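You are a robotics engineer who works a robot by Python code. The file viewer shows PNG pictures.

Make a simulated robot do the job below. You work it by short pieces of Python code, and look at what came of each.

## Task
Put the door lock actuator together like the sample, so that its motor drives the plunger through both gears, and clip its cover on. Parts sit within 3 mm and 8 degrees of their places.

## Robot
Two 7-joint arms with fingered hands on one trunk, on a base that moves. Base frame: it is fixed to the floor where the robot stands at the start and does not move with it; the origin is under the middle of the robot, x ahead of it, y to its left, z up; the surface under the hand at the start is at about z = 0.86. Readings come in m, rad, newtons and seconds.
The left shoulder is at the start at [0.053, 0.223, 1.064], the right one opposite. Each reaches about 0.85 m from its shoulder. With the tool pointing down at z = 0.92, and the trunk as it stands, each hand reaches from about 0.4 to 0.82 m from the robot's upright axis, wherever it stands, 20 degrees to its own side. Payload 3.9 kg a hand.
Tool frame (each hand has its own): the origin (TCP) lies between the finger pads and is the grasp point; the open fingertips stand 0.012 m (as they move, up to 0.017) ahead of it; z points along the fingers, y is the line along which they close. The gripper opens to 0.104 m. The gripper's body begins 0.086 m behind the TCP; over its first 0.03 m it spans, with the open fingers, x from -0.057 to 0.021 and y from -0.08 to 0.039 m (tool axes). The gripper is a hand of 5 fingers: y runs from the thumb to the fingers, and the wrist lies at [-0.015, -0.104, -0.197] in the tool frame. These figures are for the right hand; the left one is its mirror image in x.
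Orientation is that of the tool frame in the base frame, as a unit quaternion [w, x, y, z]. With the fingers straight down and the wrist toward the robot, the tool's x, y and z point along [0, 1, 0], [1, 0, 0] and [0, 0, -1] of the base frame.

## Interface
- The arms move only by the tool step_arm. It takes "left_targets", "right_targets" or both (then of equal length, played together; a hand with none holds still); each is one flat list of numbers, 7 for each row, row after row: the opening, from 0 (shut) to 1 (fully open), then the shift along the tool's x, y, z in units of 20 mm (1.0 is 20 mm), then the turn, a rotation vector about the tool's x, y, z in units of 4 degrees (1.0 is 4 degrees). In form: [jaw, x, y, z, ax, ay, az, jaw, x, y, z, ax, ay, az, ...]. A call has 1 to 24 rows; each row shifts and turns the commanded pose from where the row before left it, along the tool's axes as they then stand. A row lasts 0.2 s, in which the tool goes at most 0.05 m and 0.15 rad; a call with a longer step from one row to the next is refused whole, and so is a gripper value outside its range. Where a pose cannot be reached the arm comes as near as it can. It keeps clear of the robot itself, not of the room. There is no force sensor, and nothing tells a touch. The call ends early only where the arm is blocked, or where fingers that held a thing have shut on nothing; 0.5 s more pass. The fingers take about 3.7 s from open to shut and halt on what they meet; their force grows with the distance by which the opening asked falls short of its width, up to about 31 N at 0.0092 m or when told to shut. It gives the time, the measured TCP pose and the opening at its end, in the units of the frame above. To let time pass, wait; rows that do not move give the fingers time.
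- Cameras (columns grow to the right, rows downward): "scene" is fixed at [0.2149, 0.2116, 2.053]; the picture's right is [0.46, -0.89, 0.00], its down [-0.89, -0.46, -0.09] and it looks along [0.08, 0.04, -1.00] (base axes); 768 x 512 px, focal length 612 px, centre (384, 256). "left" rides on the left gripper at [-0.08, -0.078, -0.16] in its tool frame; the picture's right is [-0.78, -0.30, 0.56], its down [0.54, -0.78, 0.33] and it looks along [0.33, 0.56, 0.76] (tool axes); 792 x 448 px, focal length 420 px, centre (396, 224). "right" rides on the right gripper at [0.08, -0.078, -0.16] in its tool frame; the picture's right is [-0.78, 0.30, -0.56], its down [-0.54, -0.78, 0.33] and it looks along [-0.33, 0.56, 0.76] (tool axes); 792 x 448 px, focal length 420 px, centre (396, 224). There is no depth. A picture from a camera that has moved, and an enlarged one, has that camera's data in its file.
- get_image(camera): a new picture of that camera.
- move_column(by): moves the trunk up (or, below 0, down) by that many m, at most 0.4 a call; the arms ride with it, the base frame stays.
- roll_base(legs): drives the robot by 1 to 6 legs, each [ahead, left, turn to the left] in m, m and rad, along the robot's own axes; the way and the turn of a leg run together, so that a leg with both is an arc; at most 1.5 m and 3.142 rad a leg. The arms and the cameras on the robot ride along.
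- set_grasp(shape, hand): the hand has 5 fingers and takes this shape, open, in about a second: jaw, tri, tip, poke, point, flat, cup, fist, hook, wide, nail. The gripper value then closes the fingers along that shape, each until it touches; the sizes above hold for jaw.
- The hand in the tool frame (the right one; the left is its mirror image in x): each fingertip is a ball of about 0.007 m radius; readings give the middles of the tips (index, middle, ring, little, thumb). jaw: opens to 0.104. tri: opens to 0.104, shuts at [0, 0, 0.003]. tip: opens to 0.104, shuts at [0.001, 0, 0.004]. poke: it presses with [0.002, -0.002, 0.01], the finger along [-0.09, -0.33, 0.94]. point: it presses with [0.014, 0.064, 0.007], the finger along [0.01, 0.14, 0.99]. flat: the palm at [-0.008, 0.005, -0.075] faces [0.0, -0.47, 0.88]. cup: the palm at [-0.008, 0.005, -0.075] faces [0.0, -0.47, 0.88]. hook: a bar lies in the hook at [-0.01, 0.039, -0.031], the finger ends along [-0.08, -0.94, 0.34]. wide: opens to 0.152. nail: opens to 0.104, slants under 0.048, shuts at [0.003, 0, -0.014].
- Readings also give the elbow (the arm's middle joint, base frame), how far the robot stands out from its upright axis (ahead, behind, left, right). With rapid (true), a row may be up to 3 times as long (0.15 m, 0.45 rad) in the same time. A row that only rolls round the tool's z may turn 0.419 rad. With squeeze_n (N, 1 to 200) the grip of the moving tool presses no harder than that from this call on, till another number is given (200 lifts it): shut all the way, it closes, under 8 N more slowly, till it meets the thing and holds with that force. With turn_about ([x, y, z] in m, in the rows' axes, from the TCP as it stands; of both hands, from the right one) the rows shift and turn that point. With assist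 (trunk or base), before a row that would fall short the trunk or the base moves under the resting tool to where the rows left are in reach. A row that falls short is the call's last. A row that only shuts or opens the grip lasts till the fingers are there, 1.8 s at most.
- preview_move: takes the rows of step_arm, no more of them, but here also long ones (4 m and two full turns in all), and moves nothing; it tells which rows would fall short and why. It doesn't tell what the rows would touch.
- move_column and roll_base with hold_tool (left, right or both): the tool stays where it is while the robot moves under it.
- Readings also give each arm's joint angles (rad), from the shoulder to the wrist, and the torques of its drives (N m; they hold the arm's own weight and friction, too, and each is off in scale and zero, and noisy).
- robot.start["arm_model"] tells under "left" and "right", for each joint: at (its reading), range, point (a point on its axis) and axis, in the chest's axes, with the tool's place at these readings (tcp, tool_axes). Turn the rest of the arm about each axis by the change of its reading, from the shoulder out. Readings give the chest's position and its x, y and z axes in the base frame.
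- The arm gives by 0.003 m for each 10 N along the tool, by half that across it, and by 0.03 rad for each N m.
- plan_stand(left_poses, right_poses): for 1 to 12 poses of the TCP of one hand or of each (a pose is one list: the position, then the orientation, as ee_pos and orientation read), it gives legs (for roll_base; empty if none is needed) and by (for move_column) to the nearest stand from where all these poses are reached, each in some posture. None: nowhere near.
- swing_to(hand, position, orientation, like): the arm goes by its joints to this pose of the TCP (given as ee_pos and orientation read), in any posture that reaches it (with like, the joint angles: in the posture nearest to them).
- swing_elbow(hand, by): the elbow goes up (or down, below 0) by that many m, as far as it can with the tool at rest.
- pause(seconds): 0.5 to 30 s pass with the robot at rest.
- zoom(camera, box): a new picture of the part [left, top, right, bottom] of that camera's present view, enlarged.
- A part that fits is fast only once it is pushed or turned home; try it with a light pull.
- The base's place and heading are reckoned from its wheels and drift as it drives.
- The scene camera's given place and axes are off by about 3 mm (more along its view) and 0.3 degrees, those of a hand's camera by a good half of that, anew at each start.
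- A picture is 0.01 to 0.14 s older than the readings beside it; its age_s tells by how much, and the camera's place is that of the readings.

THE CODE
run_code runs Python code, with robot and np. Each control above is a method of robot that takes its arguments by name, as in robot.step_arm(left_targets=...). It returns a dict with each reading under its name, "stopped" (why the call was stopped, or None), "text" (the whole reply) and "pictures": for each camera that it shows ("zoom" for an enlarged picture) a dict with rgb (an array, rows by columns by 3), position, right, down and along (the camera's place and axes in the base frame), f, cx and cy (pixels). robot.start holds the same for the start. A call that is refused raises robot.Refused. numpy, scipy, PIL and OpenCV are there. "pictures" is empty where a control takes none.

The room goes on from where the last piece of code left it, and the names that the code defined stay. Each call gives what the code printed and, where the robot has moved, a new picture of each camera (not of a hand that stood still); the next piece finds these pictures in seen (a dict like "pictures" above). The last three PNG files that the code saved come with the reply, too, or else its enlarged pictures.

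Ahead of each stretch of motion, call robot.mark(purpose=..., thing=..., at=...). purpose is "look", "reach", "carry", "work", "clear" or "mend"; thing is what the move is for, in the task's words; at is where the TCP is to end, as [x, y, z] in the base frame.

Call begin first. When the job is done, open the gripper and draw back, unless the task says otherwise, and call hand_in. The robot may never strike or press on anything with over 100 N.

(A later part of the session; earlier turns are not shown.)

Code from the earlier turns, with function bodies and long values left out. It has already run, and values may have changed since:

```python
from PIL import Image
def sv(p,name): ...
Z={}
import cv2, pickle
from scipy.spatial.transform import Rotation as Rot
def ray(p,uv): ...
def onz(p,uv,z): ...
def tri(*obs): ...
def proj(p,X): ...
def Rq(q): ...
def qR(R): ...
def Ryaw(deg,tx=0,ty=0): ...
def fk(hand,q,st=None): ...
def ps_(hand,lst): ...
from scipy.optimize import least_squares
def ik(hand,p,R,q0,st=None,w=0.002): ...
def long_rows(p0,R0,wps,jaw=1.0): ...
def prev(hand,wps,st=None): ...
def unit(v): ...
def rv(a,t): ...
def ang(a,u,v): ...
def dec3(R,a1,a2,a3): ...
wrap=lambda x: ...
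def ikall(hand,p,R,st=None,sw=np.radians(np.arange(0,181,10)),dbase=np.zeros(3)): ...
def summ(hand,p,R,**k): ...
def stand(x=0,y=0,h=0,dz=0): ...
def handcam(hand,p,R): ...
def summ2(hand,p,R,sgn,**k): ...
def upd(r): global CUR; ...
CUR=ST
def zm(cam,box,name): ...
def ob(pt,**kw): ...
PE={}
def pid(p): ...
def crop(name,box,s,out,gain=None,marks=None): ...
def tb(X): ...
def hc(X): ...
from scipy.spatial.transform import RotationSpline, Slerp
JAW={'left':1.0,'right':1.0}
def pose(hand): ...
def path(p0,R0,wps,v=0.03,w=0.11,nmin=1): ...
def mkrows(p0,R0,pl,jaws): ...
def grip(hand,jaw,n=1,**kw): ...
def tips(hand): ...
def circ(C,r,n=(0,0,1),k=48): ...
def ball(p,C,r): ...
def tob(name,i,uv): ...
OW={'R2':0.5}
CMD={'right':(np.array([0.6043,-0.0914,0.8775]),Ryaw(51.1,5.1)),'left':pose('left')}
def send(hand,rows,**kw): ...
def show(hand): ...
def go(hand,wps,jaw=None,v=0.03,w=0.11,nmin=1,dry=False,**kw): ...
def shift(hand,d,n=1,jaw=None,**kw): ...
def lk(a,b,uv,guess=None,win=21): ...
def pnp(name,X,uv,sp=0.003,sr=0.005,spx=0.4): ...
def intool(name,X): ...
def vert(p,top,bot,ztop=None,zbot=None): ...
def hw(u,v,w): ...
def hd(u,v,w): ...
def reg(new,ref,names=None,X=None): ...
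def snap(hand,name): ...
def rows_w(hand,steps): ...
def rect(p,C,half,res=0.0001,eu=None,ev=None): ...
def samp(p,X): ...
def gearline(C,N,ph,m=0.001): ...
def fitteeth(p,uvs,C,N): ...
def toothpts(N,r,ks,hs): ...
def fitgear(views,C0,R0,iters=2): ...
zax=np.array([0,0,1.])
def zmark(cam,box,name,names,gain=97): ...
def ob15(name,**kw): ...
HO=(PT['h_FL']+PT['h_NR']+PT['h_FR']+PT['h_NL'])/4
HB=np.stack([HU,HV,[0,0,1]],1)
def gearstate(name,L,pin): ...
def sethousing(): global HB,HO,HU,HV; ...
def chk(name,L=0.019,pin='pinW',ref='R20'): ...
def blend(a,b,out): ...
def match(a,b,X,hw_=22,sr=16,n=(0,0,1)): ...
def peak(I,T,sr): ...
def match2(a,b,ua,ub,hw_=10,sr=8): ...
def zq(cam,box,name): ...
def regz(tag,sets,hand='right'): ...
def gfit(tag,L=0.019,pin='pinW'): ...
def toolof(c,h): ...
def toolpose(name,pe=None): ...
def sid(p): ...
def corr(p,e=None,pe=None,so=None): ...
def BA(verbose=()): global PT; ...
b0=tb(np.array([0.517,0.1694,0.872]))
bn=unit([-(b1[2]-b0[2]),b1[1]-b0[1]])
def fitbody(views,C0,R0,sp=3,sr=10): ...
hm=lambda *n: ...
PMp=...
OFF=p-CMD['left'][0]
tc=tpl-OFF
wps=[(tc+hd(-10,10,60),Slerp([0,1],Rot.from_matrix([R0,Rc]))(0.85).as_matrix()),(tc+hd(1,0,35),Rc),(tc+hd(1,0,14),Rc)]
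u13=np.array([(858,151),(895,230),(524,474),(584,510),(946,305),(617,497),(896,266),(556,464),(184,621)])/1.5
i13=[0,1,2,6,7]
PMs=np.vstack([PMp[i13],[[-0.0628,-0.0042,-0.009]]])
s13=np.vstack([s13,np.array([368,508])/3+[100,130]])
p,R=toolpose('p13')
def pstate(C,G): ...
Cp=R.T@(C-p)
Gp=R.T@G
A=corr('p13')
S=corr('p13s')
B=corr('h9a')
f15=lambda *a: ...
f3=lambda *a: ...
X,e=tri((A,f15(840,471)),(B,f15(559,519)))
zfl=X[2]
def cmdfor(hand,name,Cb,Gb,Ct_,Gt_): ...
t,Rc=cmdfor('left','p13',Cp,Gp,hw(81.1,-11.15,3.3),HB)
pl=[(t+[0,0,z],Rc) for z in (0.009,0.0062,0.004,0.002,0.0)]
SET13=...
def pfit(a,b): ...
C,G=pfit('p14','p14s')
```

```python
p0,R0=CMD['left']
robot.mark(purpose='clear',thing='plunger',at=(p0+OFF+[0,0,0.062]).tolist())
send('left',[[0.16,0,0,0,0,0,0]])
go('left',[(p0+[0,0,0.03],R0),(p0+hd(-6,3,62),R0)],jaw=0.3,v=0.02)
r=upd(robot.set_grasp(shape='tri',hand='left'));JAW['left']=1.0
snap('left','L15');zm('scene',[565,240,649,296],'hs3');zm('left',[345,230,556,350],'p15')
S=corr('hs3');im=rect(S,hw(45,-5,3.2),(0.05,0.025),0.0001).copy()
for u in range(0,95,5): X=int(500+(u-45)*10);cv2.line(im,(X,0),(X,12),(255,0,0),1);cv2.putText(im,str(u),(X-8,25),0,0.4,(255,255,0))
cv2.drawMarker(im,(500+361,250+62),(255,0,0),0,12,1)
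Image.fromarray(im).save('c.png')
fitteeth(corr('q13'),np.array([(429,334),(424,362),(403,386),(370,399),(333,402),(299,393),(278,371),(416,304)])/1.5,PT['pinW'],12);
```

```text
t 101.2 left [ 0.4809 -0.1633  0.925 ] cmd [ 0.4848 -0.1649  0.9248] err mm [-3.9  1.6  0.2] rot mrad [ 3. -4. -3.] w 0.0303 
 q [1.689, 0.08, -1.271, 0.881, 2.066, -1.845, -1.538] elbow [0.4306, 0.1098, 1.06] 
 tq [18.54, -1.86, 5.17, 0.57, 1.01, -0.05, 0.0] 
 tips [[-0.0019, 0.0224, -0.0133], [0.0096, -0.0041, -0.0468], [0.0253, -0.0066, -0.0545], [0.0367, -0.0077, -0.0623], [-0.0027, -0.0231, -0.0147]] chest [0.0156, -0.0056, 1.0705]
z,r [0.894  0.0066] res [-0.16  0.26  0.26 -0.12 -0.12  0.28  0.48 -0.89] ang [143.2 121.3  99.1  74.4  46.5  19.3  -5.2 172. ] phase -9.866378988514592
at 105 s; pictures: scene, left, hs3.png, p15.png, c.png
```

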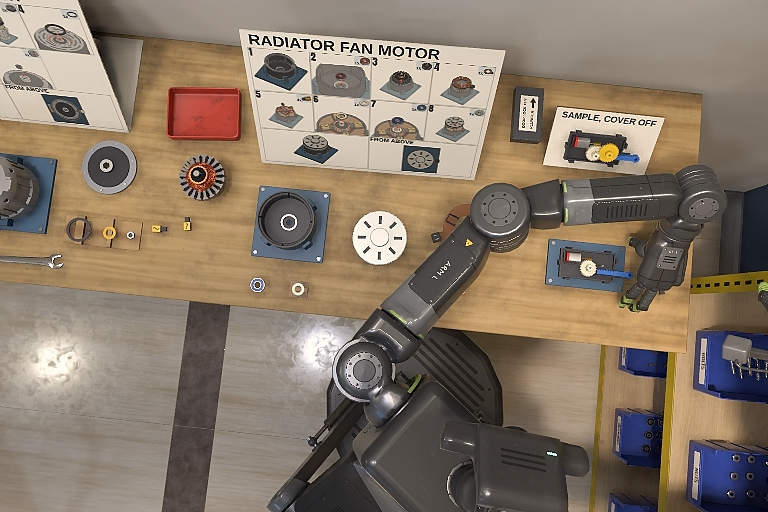

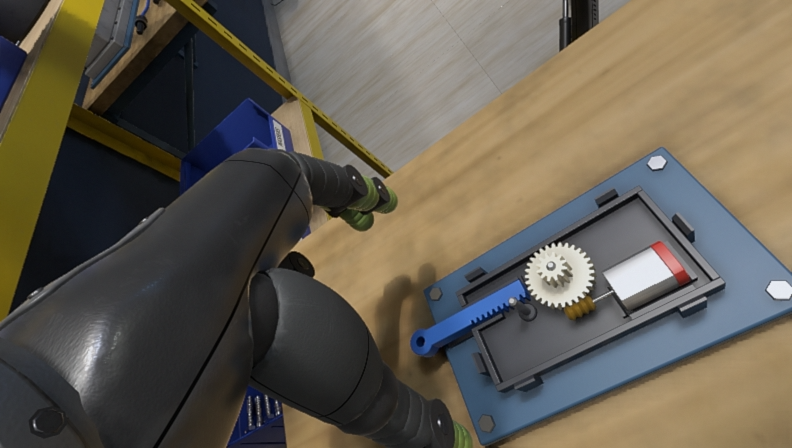

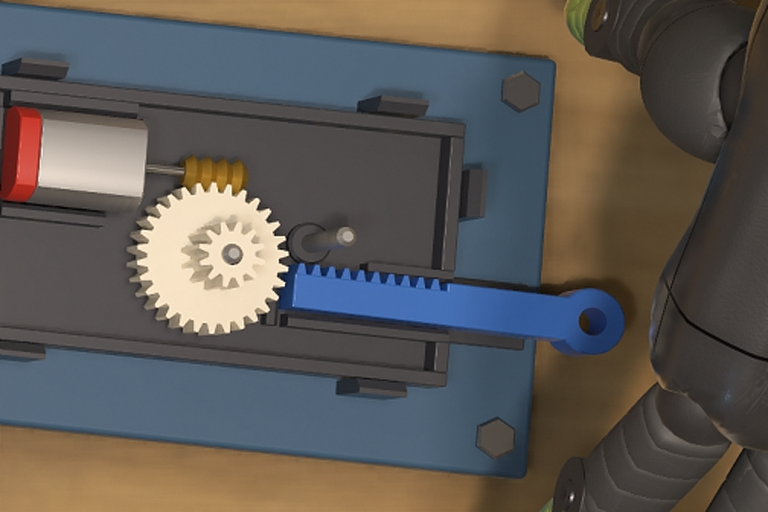

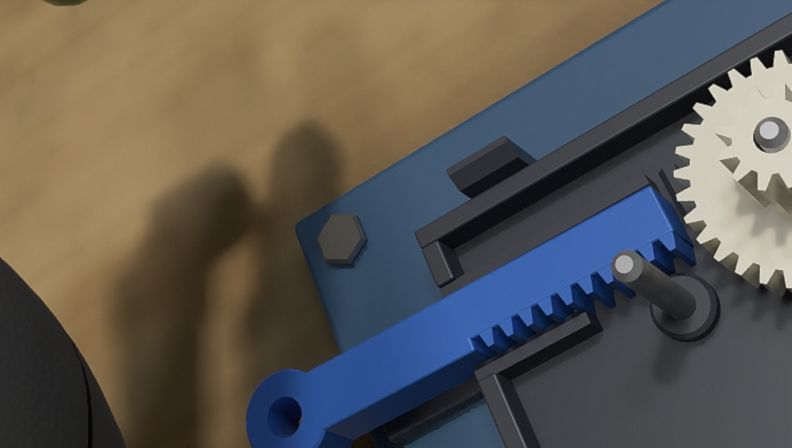

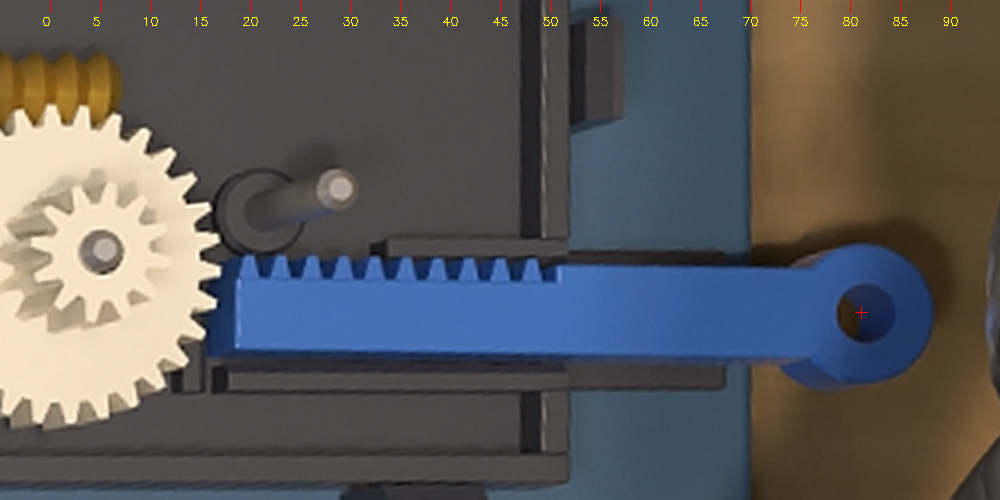

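```python
p,R=toolpose('p13');c13=Z['p13']['st']['cmd']['left'];OFF=p-c13[0];ROFF=R@c13[1].T;print(OFF,Rot.from_matrix(ROFF).as_rotvec())
Ry=Ryaw(-160,-1.5);YG=PT['yellow'].copy()
gp=YG-[0,0,0.0115]-Ry@[0,-0.0005,0.0036];print(gp)
Rc=ROFF.T@Ry;tc=gp-OFF;p0,R0=CMD['left']
wps=[(p0+(tc-p0)*[0.8,0.8,0],Rc),(tc+[0,0,0.024],Rc)]
go('left',wps+[(tc,Rc)],dry=True)
for sw in (60,70,80,90):
    o=[x for x in ikall('left',gp,Ry,st=CUR) if x[0]==sw and x[1][5]<0 and x[1][1]<1.57]
    if o:
        P=fk('left',o[0][1],CUR)[2];print(sw,o[0][1].round(2),[(tb(X).round(3),round(bn@[tb(X)[1]-b0[1],X[2]-b0[2]],3)) for X in (P[3],P[4],(P[4]+P[5])/2)])
```

```text
[-0.0055  0.0009  0.0014] [ 0.0021 -0.0018 -0.0016]
[0.5284 0.0476 0.8844]
10 rows; every row is in reach
left fingertips at the last pose, as now bent (base frame): [[0.471, 0.036, 0.882], [0.477, 0.019, 0.881], [0.546, 0.028, 0.939], [0.551, 0.018, 0.946], [0.585, 0.068, 0.881]]
70 [ 1.51  0.61 -1.14  1.24  1.99 -1.97 -1.71] [(array([-0.102,  0.503,  1.016]), np.float64(0.109)), (array([-0.018,  0.552,  1.032]), np.float64(0.076)), (array([0.077, 0.584, 1.056]), np.float64(0.06))]
80 [ 1.62  0.64 -1.35  1.24  2.11 -1.88 -1.77] [(array([-0.109,  0.506,  1.044]), np.float64(0.121)), (array([-0.023,  0.555,  1.053]), np.float64(0.085)), (array([0.074, 0.586, 1.066]), np.float64(0.065))]
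90 [ 1.74  0.65 -1.57  1.24  2.23 -1.79 -1.83] [(array([-0.111,  0.507,  1.073]), np.float64(0.135)), (array([-0.025,  0.555,  1.075]), np.float64(0.095)), (array([0.073, 0.586, 1.077]), np.float64(0.07))]
at 107 s; pictures: scene
```

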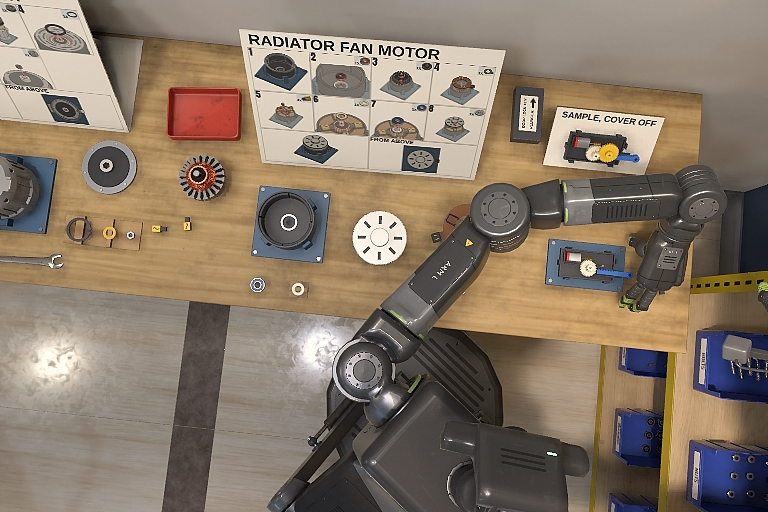

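```python
robot.mark(purpose='reach',thing='yellow gear',at=gp.tolist())
go('left',wps,jaw=0.41)
snap('left','L16')
zmark('left',[330,250,541,370],'yl16',PT,99.8)
zm('scene',[496,176,568,224],'yl16s');
```

```text
t 111.4 left [0.5289 0.0473 0.9092] cmd [0.5338 0.0467 0.907 ] err mm [-4.9  0.6  2.2] rot mrad [-2. -3.  0.] w 0.0433 
 q [1.665, 0.635, -1.339, 1.237, 2.135, -1.913, -1.731] elbow [0.4298, 0.2886, 1.0526] 
 tq [15.91, -1.21, 5.68, 0.09, 0.86, -0.16, -0.04] 
 tips [[-0.0092, 0.0284, 0.0045], [0.0086, 0.0286, 0.0044], [0.0253, -0.0066, -0.0545], [0.0361, -0.0078, -0.0611], [-0.0005, -0.0277, 0.0029]] chest [0.0158, -0.0047, 1.0706]
yl16 {'bBL': [794.0, 40.0], 'bTL': [1020.0, 510.0], 'boltFL': [80.0, 41.0], 'white': [88.0, 632.0], 'yellow': [528.0, 346.0]}
at 111 s; pictures: scene, left, yl16.png, yl16s.png
```

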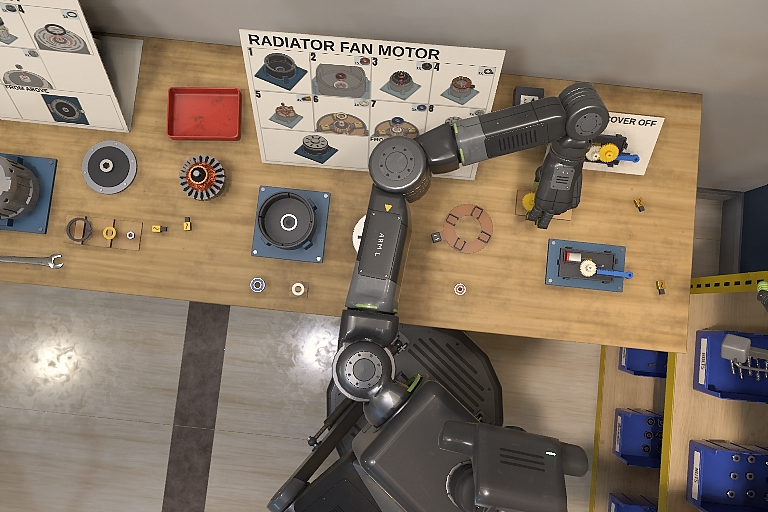

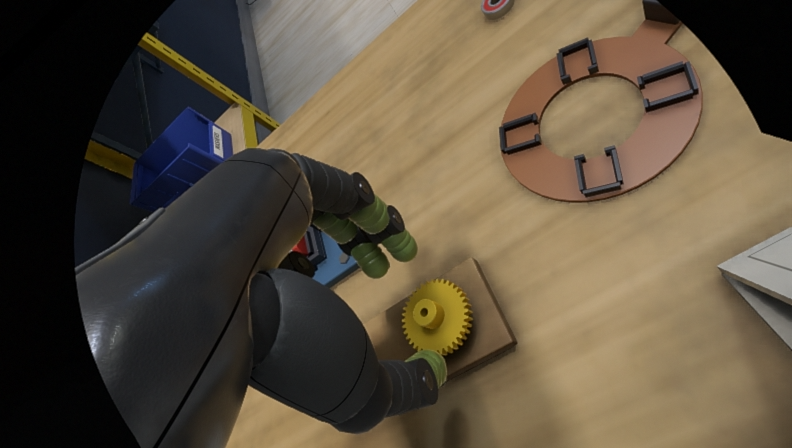

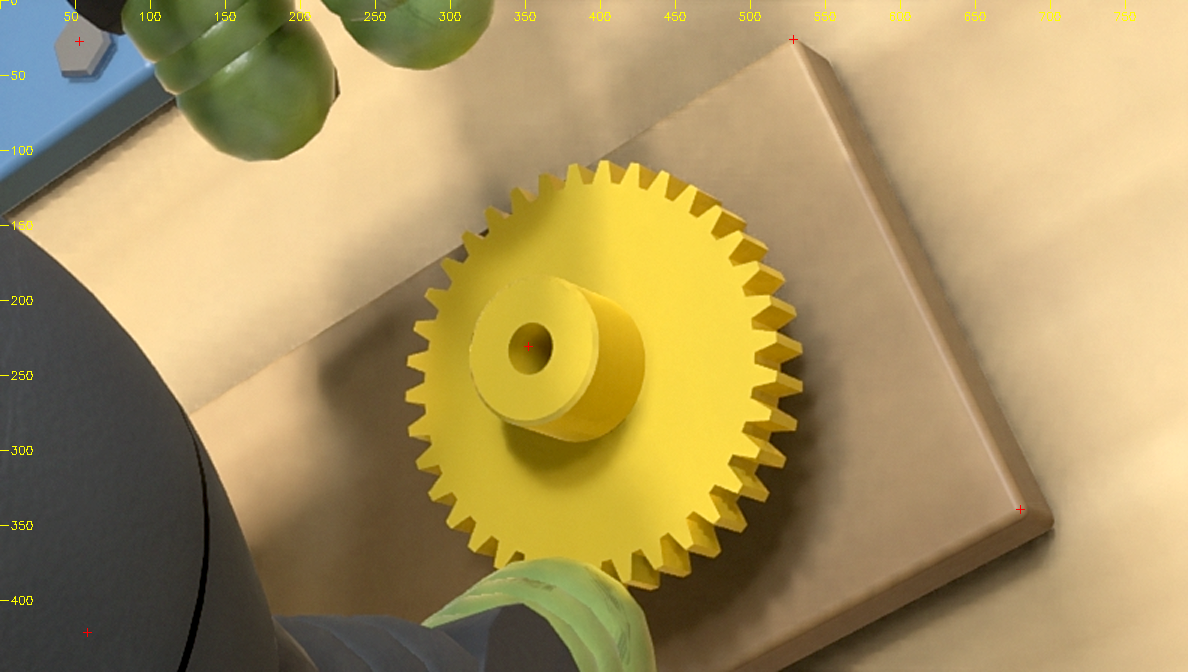

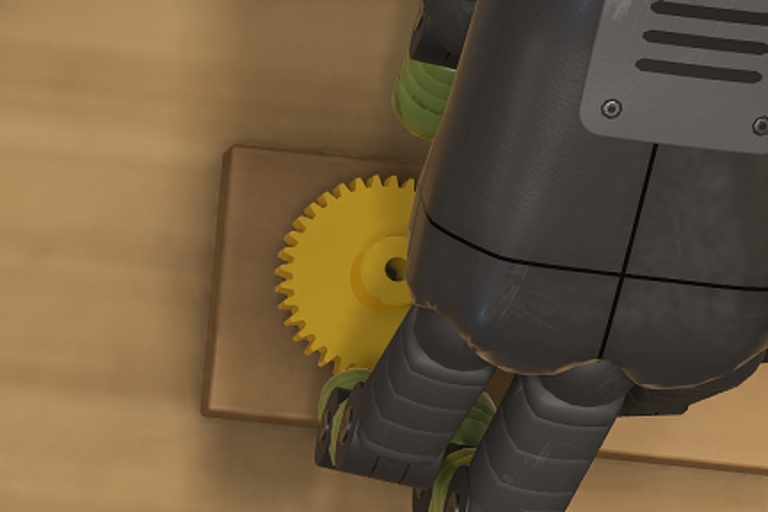

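```python
ob15('yl16',yellow=(530,349),bBL=(797,42),bTL=(1023,512),boltFL=(82,47))
A=Z['yl16'];nms=['yellow','bBL','bTL','boltFL'];pe,res=pnp('yl16',np.array([PT[n] for n in nms]),np.array([(530,349),(797,42),(1023,512),(82,47)])/1.5,0.001,0.0012,1.0);PE[pid(A)]=pe
p,R=toolpose('yl16');d=(YG-[0,0,0.0113])-(p+R@[0,0.0003,0.0037]);print(d)
t=CMD['left'][0]+d
go('left',[(t,CMD['left'][1])],nmin=5)
send('left',[[0,0,0,0,0,0,0]],squeeze_n=8);show('left')
snap('left','L17');zm('left',[320,245,531,365],'yl17');
```

```text
[ 0.001   0.0008 -0.0248]
t 112.7 left [0.5308 0.049  0.8825] cmd [0.5348 0.0475 0.8822] err mm [-4.   1.5  0.3] rot mrad [-1. -1.  0.] w 0.0432 
 q [1.618, 0.641, -1.342, 1.243, 2.103, -1.883, -1.761] elbow [0.4282, 0.289, 1.0413] 
 tq [16.31, 0.04, 5.24, 0.9, 0.85, -0.05, 0.04] 
 tips [[-0.0092, 0.0284, 0.0045], [0.0086, 0.0286, 0.0044], [0.0253, -0.0066, -0.0545], [0.0361, -0.0078, -0.0611], [-0.0005, -0.0277, 0.0029]] chest [0.0159, -0.0047, 1.0706]
t 114.2 left [0.5307 0.0491 0.8829] cmd [0.5348 0.0475 0.8822] err mm [-4.1  1.6  0.7] rot mrad [-1. -1.  0.] w 0.0276 
 q [1.618, 0.641, -1.342, 1.243, 2.103, -1.883, -1.761] elbow [0.4282, 0.289, 1.0413] 
 tq [16.48, -0.75, 5.54, 0.38, 0.73, -0.03, -0.03] 
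 tips [[-0.0089, 0.0208, 0.004], [0.0093, 0.0212, 0.0041], [0.0241, -0.0075, -0.0596], [0.0353, -0.0075, -0.0643], [-0.0002, -0.0232, 0.0031]] chest [0.0156, -0.0047, 1.0706]
at 114 s; pictures: scene, left, yl17.png
```

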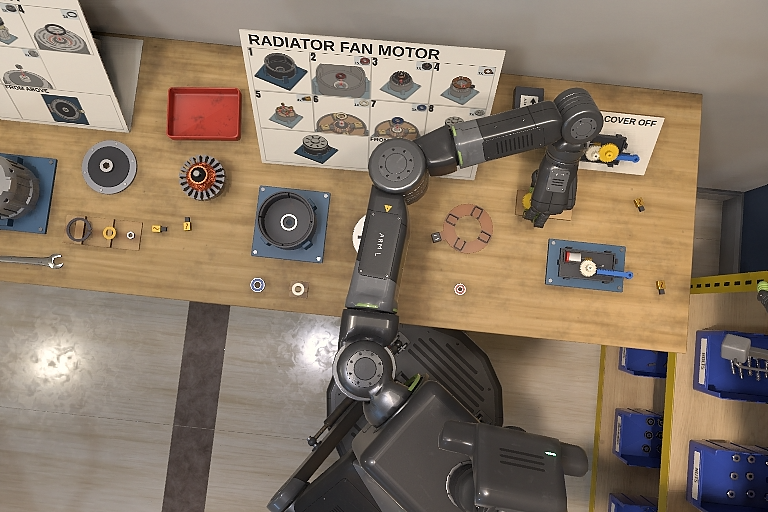

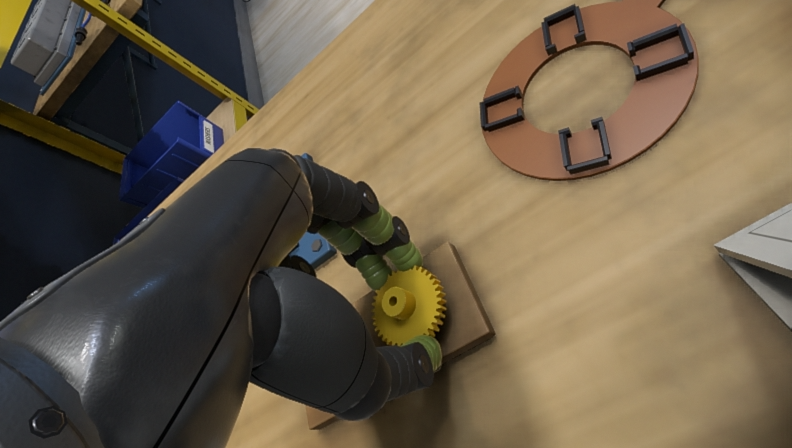

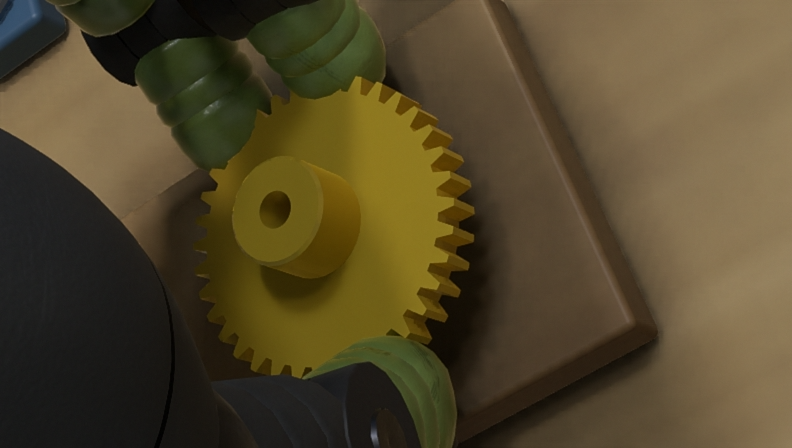

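```python
robot.mark(purpose='carry',thing='yellow gear',at=hw(23.2,-0.5,12.5).tolist())
p0,R0=CMD['left']
go('left',[(p0+[0,0,0.036],R0)],v=0.006)
snap('left','L18');zm('left',[320,245,531,365],'yl18');zm('scene',[500,174,572,222],'yl18s');blend('yl17','yl18','a')
```

```text
t 116.2 left [0.5299 0.0492 0.9192] cmd [0.5348 0.0475 0.9182] err mm [-4.9  1.7  1. ] rot mrad [ 2. -5.  2.] w 0.0283 
 q [1.733, 0.644, -1.422, 1.236, 2.196, -1.894, -1.744] elbow [0.4284, 0.292, 1.0735] 
 tq [16.47, -1.11, 5.78, -0.19, 0.97, -0.13, -0.08] 
 tips [[-0.0088, 0.0198, 0.0039], [0.009, 0.0207, 0.0035], [0.0251, -0.0039, -0.0663], [0.0371, -0.0048, -0.071], [-0.0002, -0.0232, 0.0031]] chest [0.016, -0.0048, 1.0701]
at 116 s; pictures: scene, left, yl18.png, yl18s.png, a.png
```

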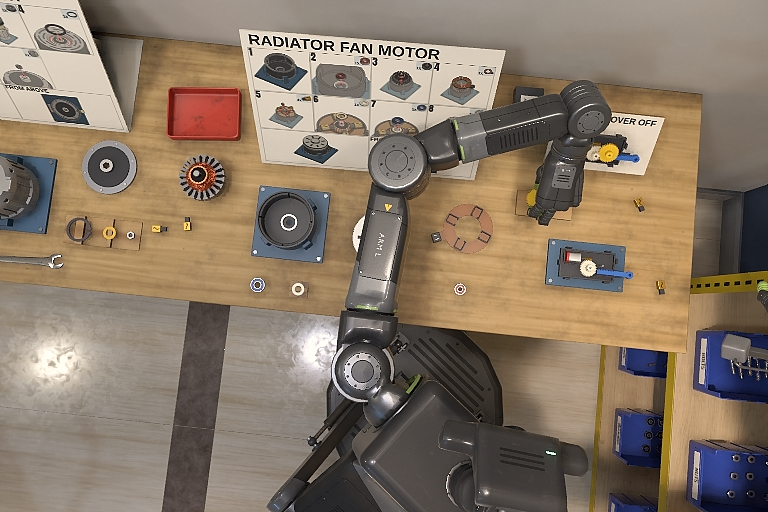

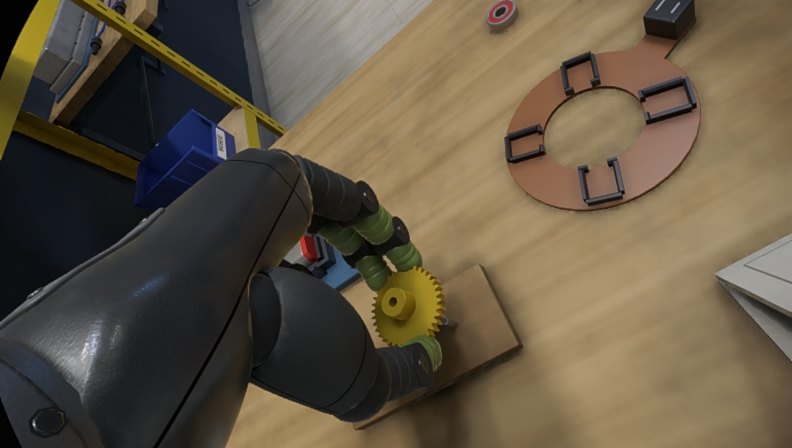

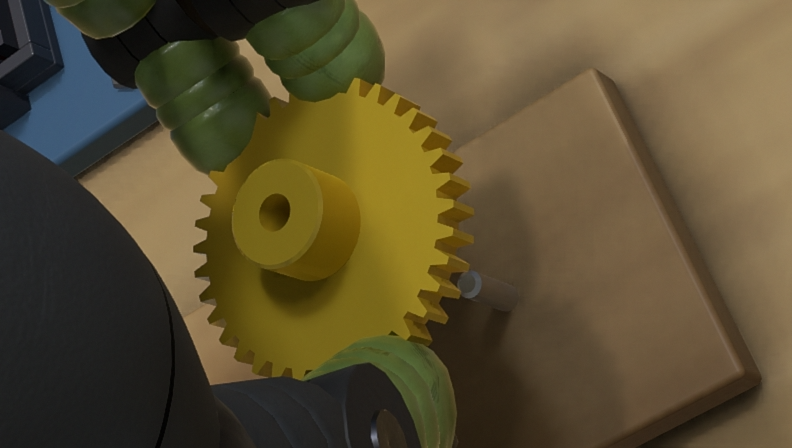

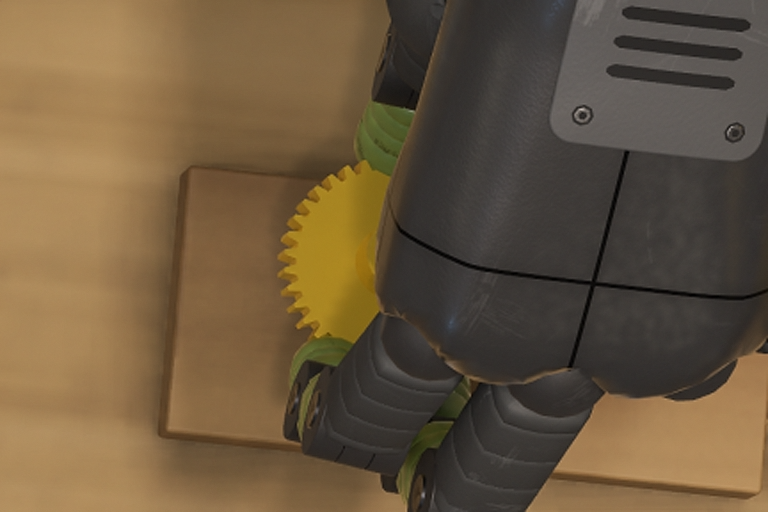

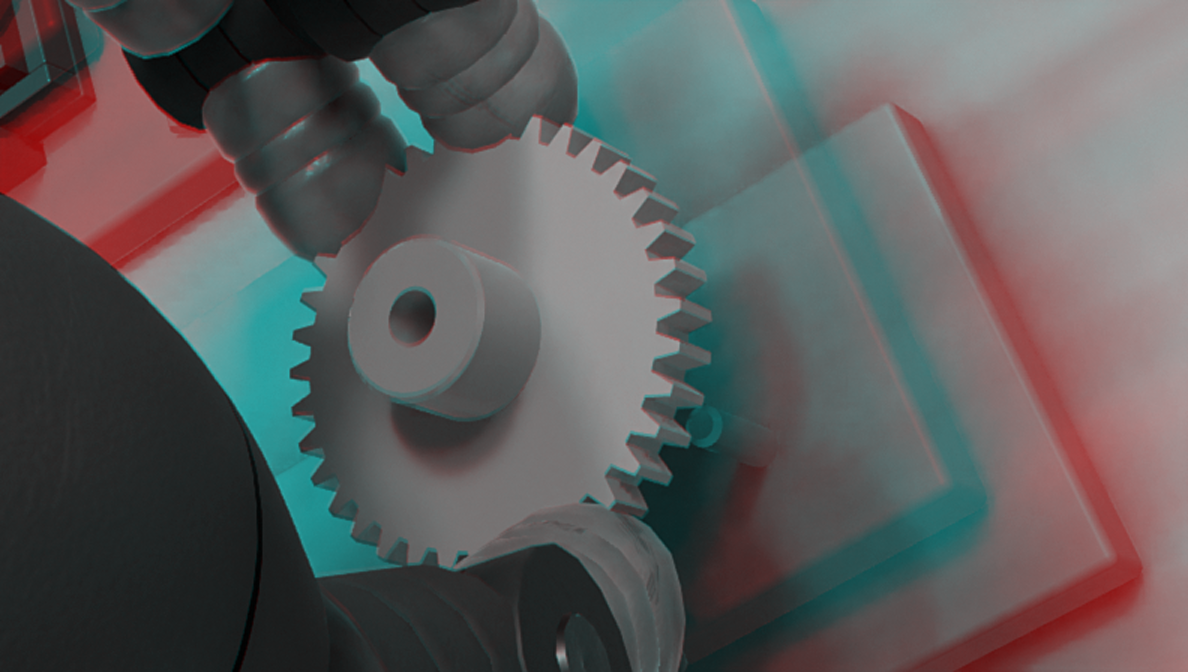

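```python
def inbody(p,C,G):
    q=dict(p);q['position']=(p['position']-C)@G
    for k in ('right','down','along'): q[k]=p[k]@G
    return q
def matchp(A,B,X,hw_=10,sr=9,ch=None):
    cv=(lambda im:cv2.cvtColor(im,cv2.COLOR_RGB2GRAY).astype(np.float32)) if ch is None else ch
    ga,gb=cv(A['rgb']),cv(B['rgb']);ub=proj(B,X);c=np.round(ub).astype(int);m=hw_+sr
    if c[0]<m or c[1]<m or c[0]+m>=gb.shape[1] or c[1]+m>=gb.shape[0]: return None,0
    Q=X+0.003*np.array([[1,0,0],[0,1,0],[-1,0,0],[0,-1,0]])
    Hm=cv2.getPerspectiveTransform((proj(B,Q)-0.5-(c-hw_)).astype(np.float32),(proj(A,Q)-0.5).astype(np.float32))
    T=cv2.warpPerspective(ga,Hm,(2*hw_+1,2*hw_+1),flags=cv2.INTER_LINEAR|cv2.WARP_INVERSE_MAP,borderMode=cv2.BORDER_REPLICATE)
    d,s=peak(gb[c[1]-m:c[1]+m+1,c[0]-m:c[0]+m+1],T,sr);return (None,0) if d is None else (ub+d,s)
yel=lambda im:(im[...,0].astype(np.float32)+im[...,1]-2.6*im[...,2].astype(np.float32)).clip(0,None)
PY=np.vstack([toothpts(36,0.018,range(36),[-0.00905]*36),[[0,0,0]]*4])
GY0=HB@rv(zax,np.radians(-0.4));YA=inbody(corr('yl16'),YG,GY0);YS=inbody(corr('s0a'),YG,GY0)
def yfit(a,b,C,G):
    for it in range(3):
        views=[]
        for ref,nm in [(YA,a)]+([(YS,b)] if (b and it) else []):
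            P=corr(nm);m=[matchp(ref,inbody(P,C,G),X,(10 if np.any(X) else 26) if nm==a else (8 if np.any(X) else 15),(10 if it==0 else 5),yel) for X in PY]
            i=[k for k,x in enumerate(m) if x[1]>0.85]
            if len(i): views.append((P,PY[i],np.array([m[k][0] for k in i]),0.7))
        if it==2: print([len(v[1]) for v in views],end=' ')
        C,G=fitbody(views,C,G)
    return C,G
def ystate(C,G): print('bottom-pin',((C-0.024*G[:,2]-PT['pinY'])@HB*1000).round(2),'top-pin',((C-PT['pinY'])@HB*1000).round(2),'rot',np.degrees(Rot.from_matrix(HB.T@G).as_rotvec()).round(1))
C0=onz(corr('yl18'),(274.5,212.5),YG[2]+0.036)
C,G=yfit('yl18',None,C0,GY0);ystate(C,G)
crop('yl18',(150,40,510,400),2.5,'a',99.8,marks=list(proj(corr('yl18'),C+toothpts(36,0.01885,range(36),[-0.00905]*36)@G.T))+[proj(corr('yl18'),C)])
p,R=toolpose('yl18');Cy=R.T@(C-p);Gy=R.T@G;print(Cy,'tips',((np.array(CUR['left_fingertips'])[[0,1,4]]-Cy)@Gy*1000).round(1))
```

```text
rms 3.38 sd [0.08 0.15 0.25 0.35 0.37 0.16]
rms 1.14 sd [0.08 0.15 0.25 0.33 0.37 0.16]
[29] rms 1.16 sd [0.08 0.15 0.25 0.33 0.37 0.16]
bottom-pin [-142.11  111.      7.54] top-pin [-141.93  111.25   31.54] rot [-0.6  0.4 -0.8]
[ 0.0003 -0.0006 -0.0084] tips [[ -8.9 -20.6 -12. ]
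 [  8.9 -21.5 -11.5]
 [ -0.4  22.4 -11.8]]
at 116 s; pictures: a.png
```

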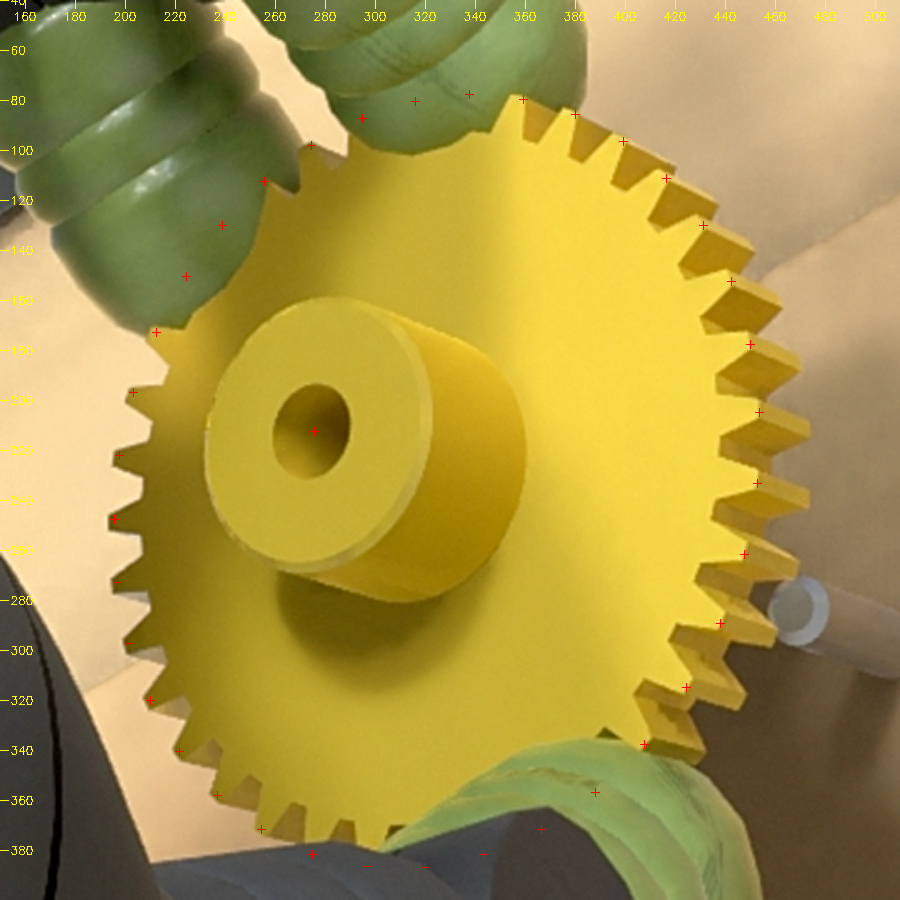

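```python
GT=HB@rv(zax,np.radians(6))
Rt=GT@Gy.T;tt=PT['pinY']+[0,0,0.024+0.004]-Rt@Cy
t=tt-OFF;Rc=ROFF.T@Rt;p0,R0=CMD['left']
wps=[((p0+t)/2+[0,0,0.012],Slerp([0,1],Rot.from_matrix([R0,Rc]))(0.6).as_matrix()),(t+hd(-4,3,7),Rc),(t,Rc)]
go('left',wps,dry=True)
go('left',wps)
snap('left','L19')
zmark('left',[320,245,531,365],'yl19',PT,99.8)
zmark('left',[440,130,722,290],'q19',PT,99)
zm('scene',[560,236,632,284],'yl19s');
```

```text
8 rows; every row is in reach
left fingertips at the last pose, as now bent (base frame): [[0.454, -0.124, 0.911], [0.461, -0.141, 0.912], [0.491, -0.143, 0.981], [0.497, -0.153, 0.986], [0.496, -0.113, 0.912]]
t 118.9 left [ 0.4752 -0.1217  0.9148] cmd [ 0.4804 -0.1248  0.9145] err mm [-5.2  3.1  0.3] rot mrad [  1. -11.   1.] w 0.0274 
 q [1.726, 0.323, -1.417, 1.22, 2.173, -1.621, -1.419] elbow [0.4469, 0.1892, 1.0706] 
 tq [16.78, -0.76, 6.09, 0.17, 0.97, 0.2, 0.06] 
 tips [[-0.0088, 0.0198, 0.0039], [0.0091, 0.0202, 0.0041], [0.0251, -0.0039, -0.0663], [0.0371, -0.0048, -0.071], [0.0006, -0.0217, 0.0029]] chest [0.0161, -0.0054, 1.0699]
yl19 {'boltNR': [291.0, 271.0], 'h_NR': [368.0, 282.0], 'h_faB': [1151.0, 528.0], 'h_frA': [1134.0, 525.0], 'h_frB': [1119.0, 531.0], 'h_frC': [1059.0, 368.0], 'h_frD': [1072.0, 360.0], 'h_tgF': [312.0, 566.0], 'h_tgN': [289.0, 443.0], 'pinW': [773.0, 228.0], 'pinY': [566.0, 392.0]}
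q19 {'boltNL': [591.0, 245.0], 'h_NL': [492.0, 345.0], 'pinW': [75.0, 654.0]}
at 119 s; pictures: scene, left, yl19.png, q19.png, yl19s.png
```

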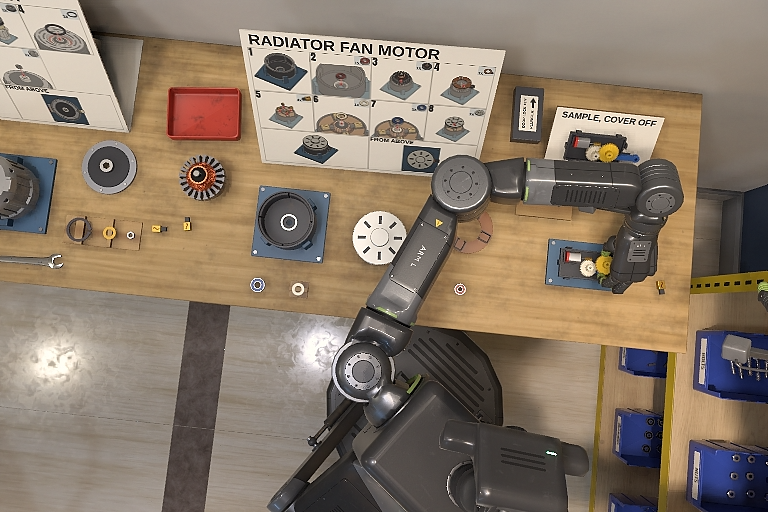

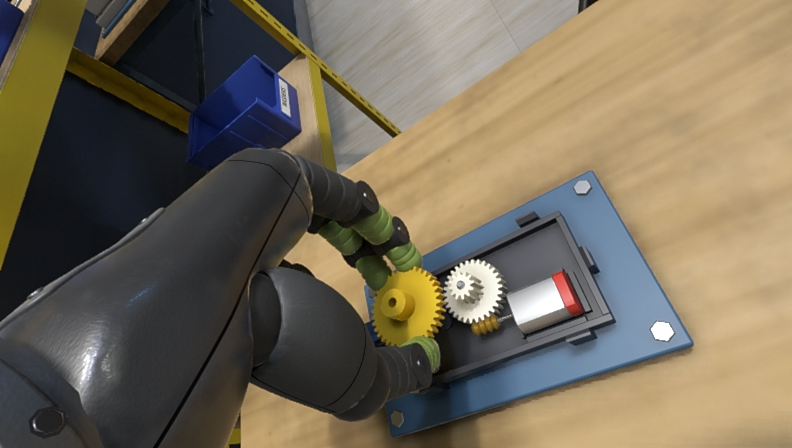

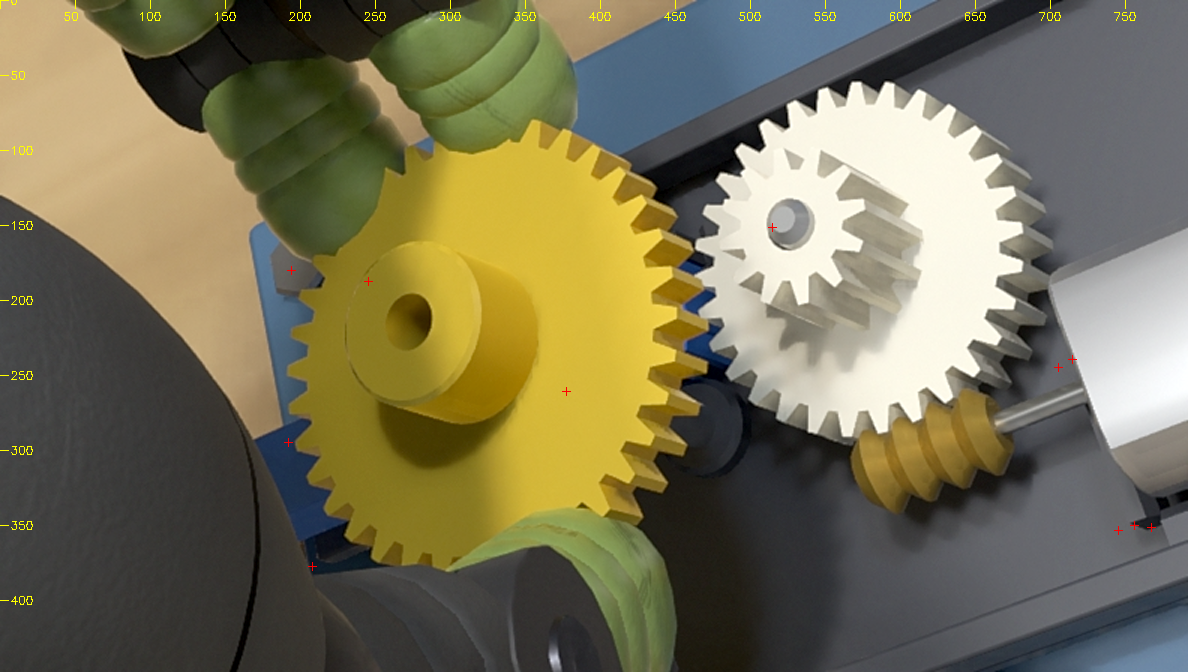

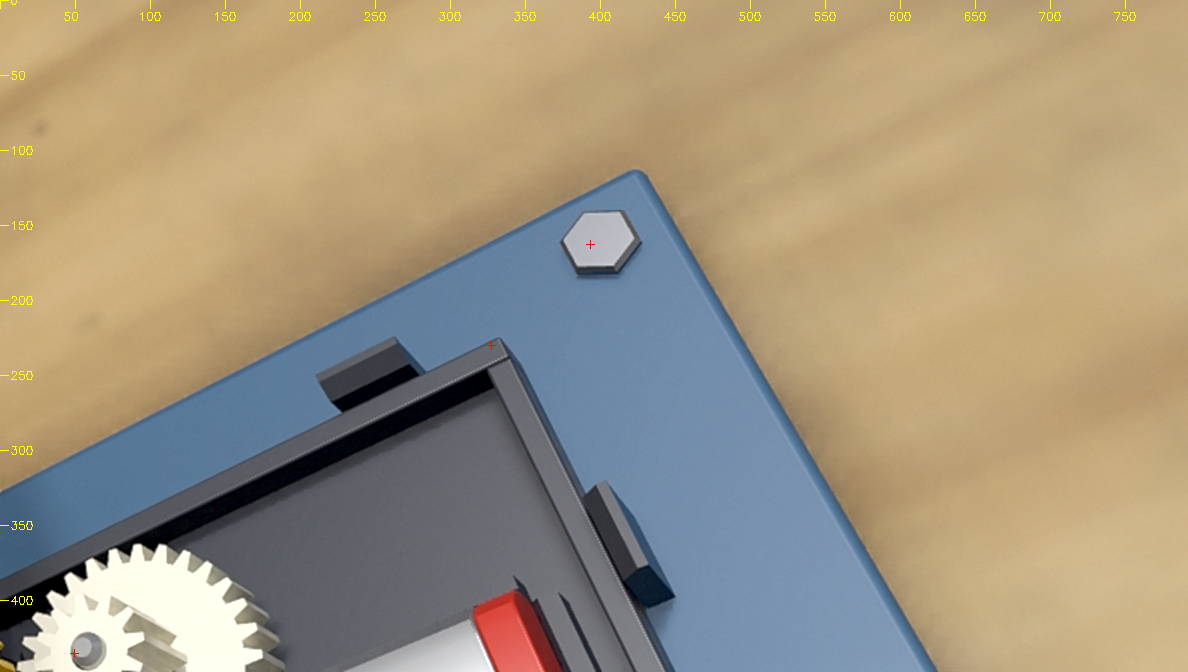

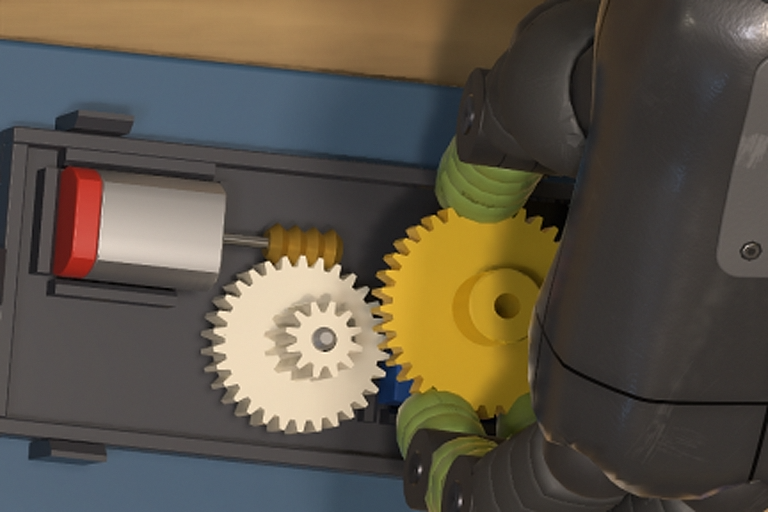

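```python
def regpts(obs,sp=0.0015,sr=0.002):
    sg=np.array([sp]*3+[sr]*3)
    s=least_squares(lambda x:np.r_[np.concatenate([(proj(corr(n,None,x*sg),PT[k])-uv)/OW.get(n,1.0) for n,k,uv in obs]),x],np.zeros(6),loss='soft_l1')
    PE[pid(Z[obs[0][0]])]=s.x*sg;print('res',s.fun[:-6].round(1),(s.x*sg*1000).round(1))
regpts([('yl19','pinW',f15(783,219)),('q19','boltNL',f15(599,239)),('q19','h_NL',f15(499,338)),('L19','boltFL',(661.5,330)),('L19','boltFR',(397.5,418.3)),('L19','h_FL',(610,319))])
p,R=toolpose('yl19');C,G=p+R@Cy,R@Gy;ystate(C,G)
C1,G1=yfit('yl19',None,C,G);ystate(C1,G1)
C,G=yfit('yl19','yl19s',C,G);ystate(C,G)
print('scene hole',((onz(corr('yl19s'),(506.5,305.5),C[2])-PT['pinY'])@HB*1000).round(2))
A=corr('yl19');crop('yl19',(400,220,540,340),6,'a',60,marks=[proj(A,circ(PT['pinY']-[0,0,0.0227],r)) for r in (0.002,0.0036)])
```

```text
res [-0.3 -0.1 -1.  -0.1 -0.2  0.6  0.3  0.5  0.2 -0.6  5.  -0.3] [-0.8  0.7 -0.2 -0.3 -0.4 -0.4]
bottom-pin [-1.62  0.53  3.31] top-pin [-1.71  0.41 27.31] rot [ 0.3 -0.2  6.1]
rms 3.51 sd [0.06 0.17 0.27 0.35 0.33 0.14]
rms 1.02 sd [0.06 0.17 0.26 0.33 0.34 0.15]
[28] rms 0.96 sd [0.06 0.17 0.26 0.33 0.34 0.15]
bottom-pin [-1.49  0.6   3.51] top-pin [-1.41  0.63 27.51] rot [-0.1  0.2  4.9]
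rms 3.51 sd [0.06 0.17 0.27 0.35 0.33 0.14]
rms 1.17 sd [0.03 0.05 0.08 0.28 0.33 0.13]
[28, 12] rms 1.4 sd [0.03 0.06 0.08 0.28 0.33 0.13]
bottom-pin [-1.15  0.33  3.03] top-pin [-1.19  0.44 27.03] rot [-0.3 -0.1  5. ]
scene hole [-1.29  0.39 27.03]
at 119 s; pictures: a.png
```

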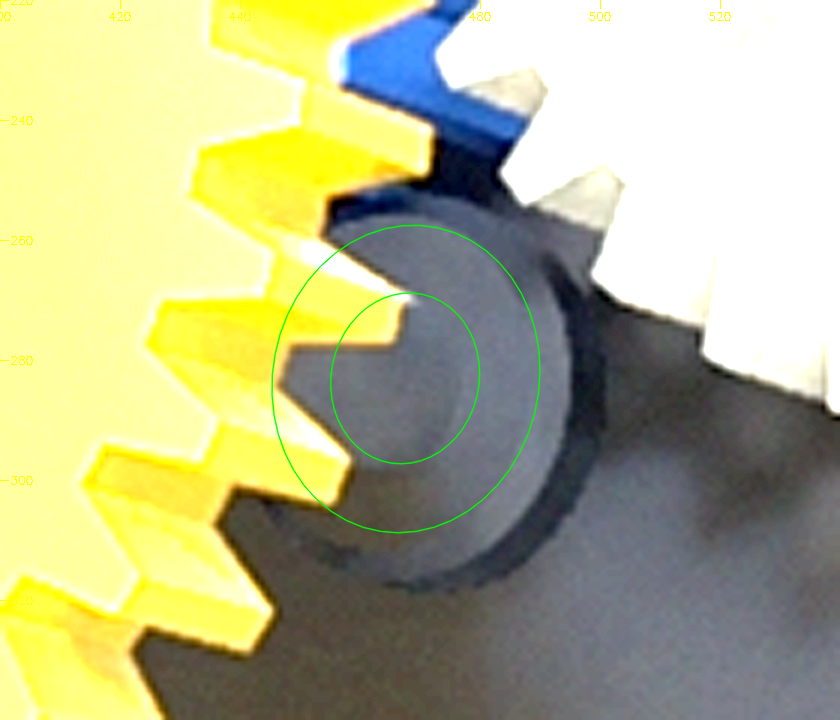

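```python
Cy=R.T@(C-p);Gy=R.T@G
t,Rc=cmdfor('left','yl19',Cy,Gy,PT['pinY']+hd(0.05,0,24),GT)
pl=[(t+[0,0,z],Rc) for z in (0.0018,0.0006,-0.001,-0.004)]
send('left',mkrows(*CMD['left'],pl,[0]*4));show('left')
Q=corr('q19')
SET19=[('yl19',[320,245,531,365],[PT['pinW'],onz(A,f15(1050,280),HO[2]+.008),onz(A,f15(897,513),HO[2]+.001)]),('q19',[440,130,722,290],[PT['boltNL'],PT['h_NL'],onz(Q,f15(395,338),HO[2]+.005),onz(Q,f15(604,482),HO[2]+.005)]),('r19',[490,260,772,420],[PT['boltFL'],PT['h_FL'],PT['h_clB']])]
```

```text
t 120.1 left [ 0.4749 -0.1246  0.9093] cmd [ 0.4804 -0.1261  0.9075] err mm [-5.5  1.5  1.8] rot mrad [-1. -3. -0.] w 0.029 
 q [1.716, 0.319, -1.419, 1.218, 2.164, -1.606, -1.41] elbow [0.4428, 0.1874, 1.0659] 
 tq [16.07, -2.08, 5.48, -0.01, 0.85, 0.4, -0.15] 
 tips [[-0.0088, 0.0198, 0.0039], [0.0083, 0.0207, 0.0032], [0.0251, -0.0039, -0.0663], [0.0371, -0.0048, -0.071], [-0.0005, -0.023, 0.0035]] chest [0.016, -0.0052, 1.07]
at 120 s; pictures: scene, left
```

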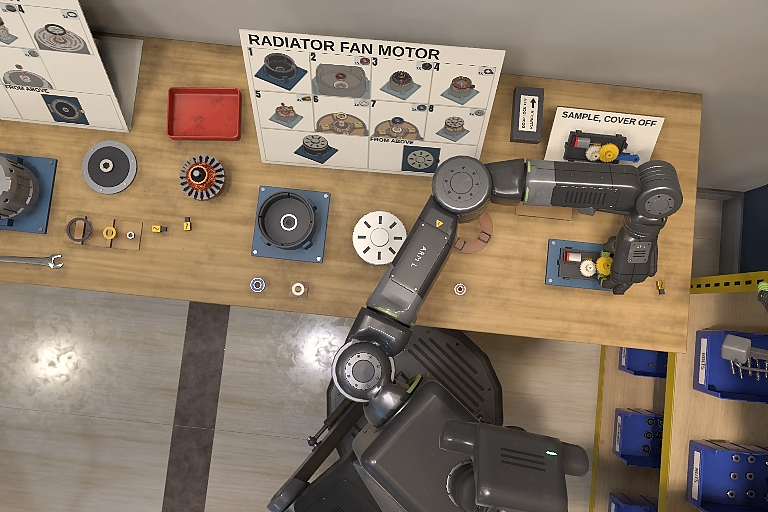

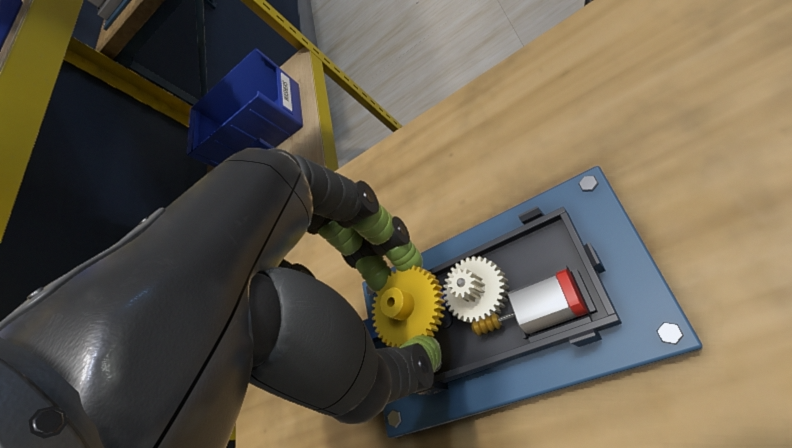

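```python
SET19=SET19[:2]
def ychk(tag):
    regz(tag,SET19,'left');zm('left',[320,245,531,365],'yl'+tag);zm('scene',[560,236,632,284],'yl'+tag+'s')
    p,R=toolpose('yl'+tag);C,G=p+R@Cy,R@Gy;ystate(C,G)
    C,G=yfit('yl'+tag,'yl'+tag+'s',C,G);ystate(C,G);return C,G
C,G=ychk('20');blend('yl19','yl20','a')
```

```text
n 7 rms 0.13 pe [-1.   0.5  0.7 -0.8 -0.2 -0.8]
bottom-pin [ 1.57 -0.65 -2.79] top-pin [ 1.57 -0.56 21.21] rot [-0.2  0.   5.9]
rms 2.91 sd [0.07 0.2  0.32 0.38 0.4  0.16]
rms 1.35 sd [0.04 0.05 0.09 0.28 0.38 0.13]
[23, 18] rms 1.9 sd [0.04 0.05 0.09 0.28 0.38 0.13]
bottom-pin [ 0.57 -0.34 -2.13] top-pin [ 1.83 -0.78 21.83] rot [1.2 2.9 7.2]
at 120 s; pictures: yl20.png, yl20s.png, a.png
```

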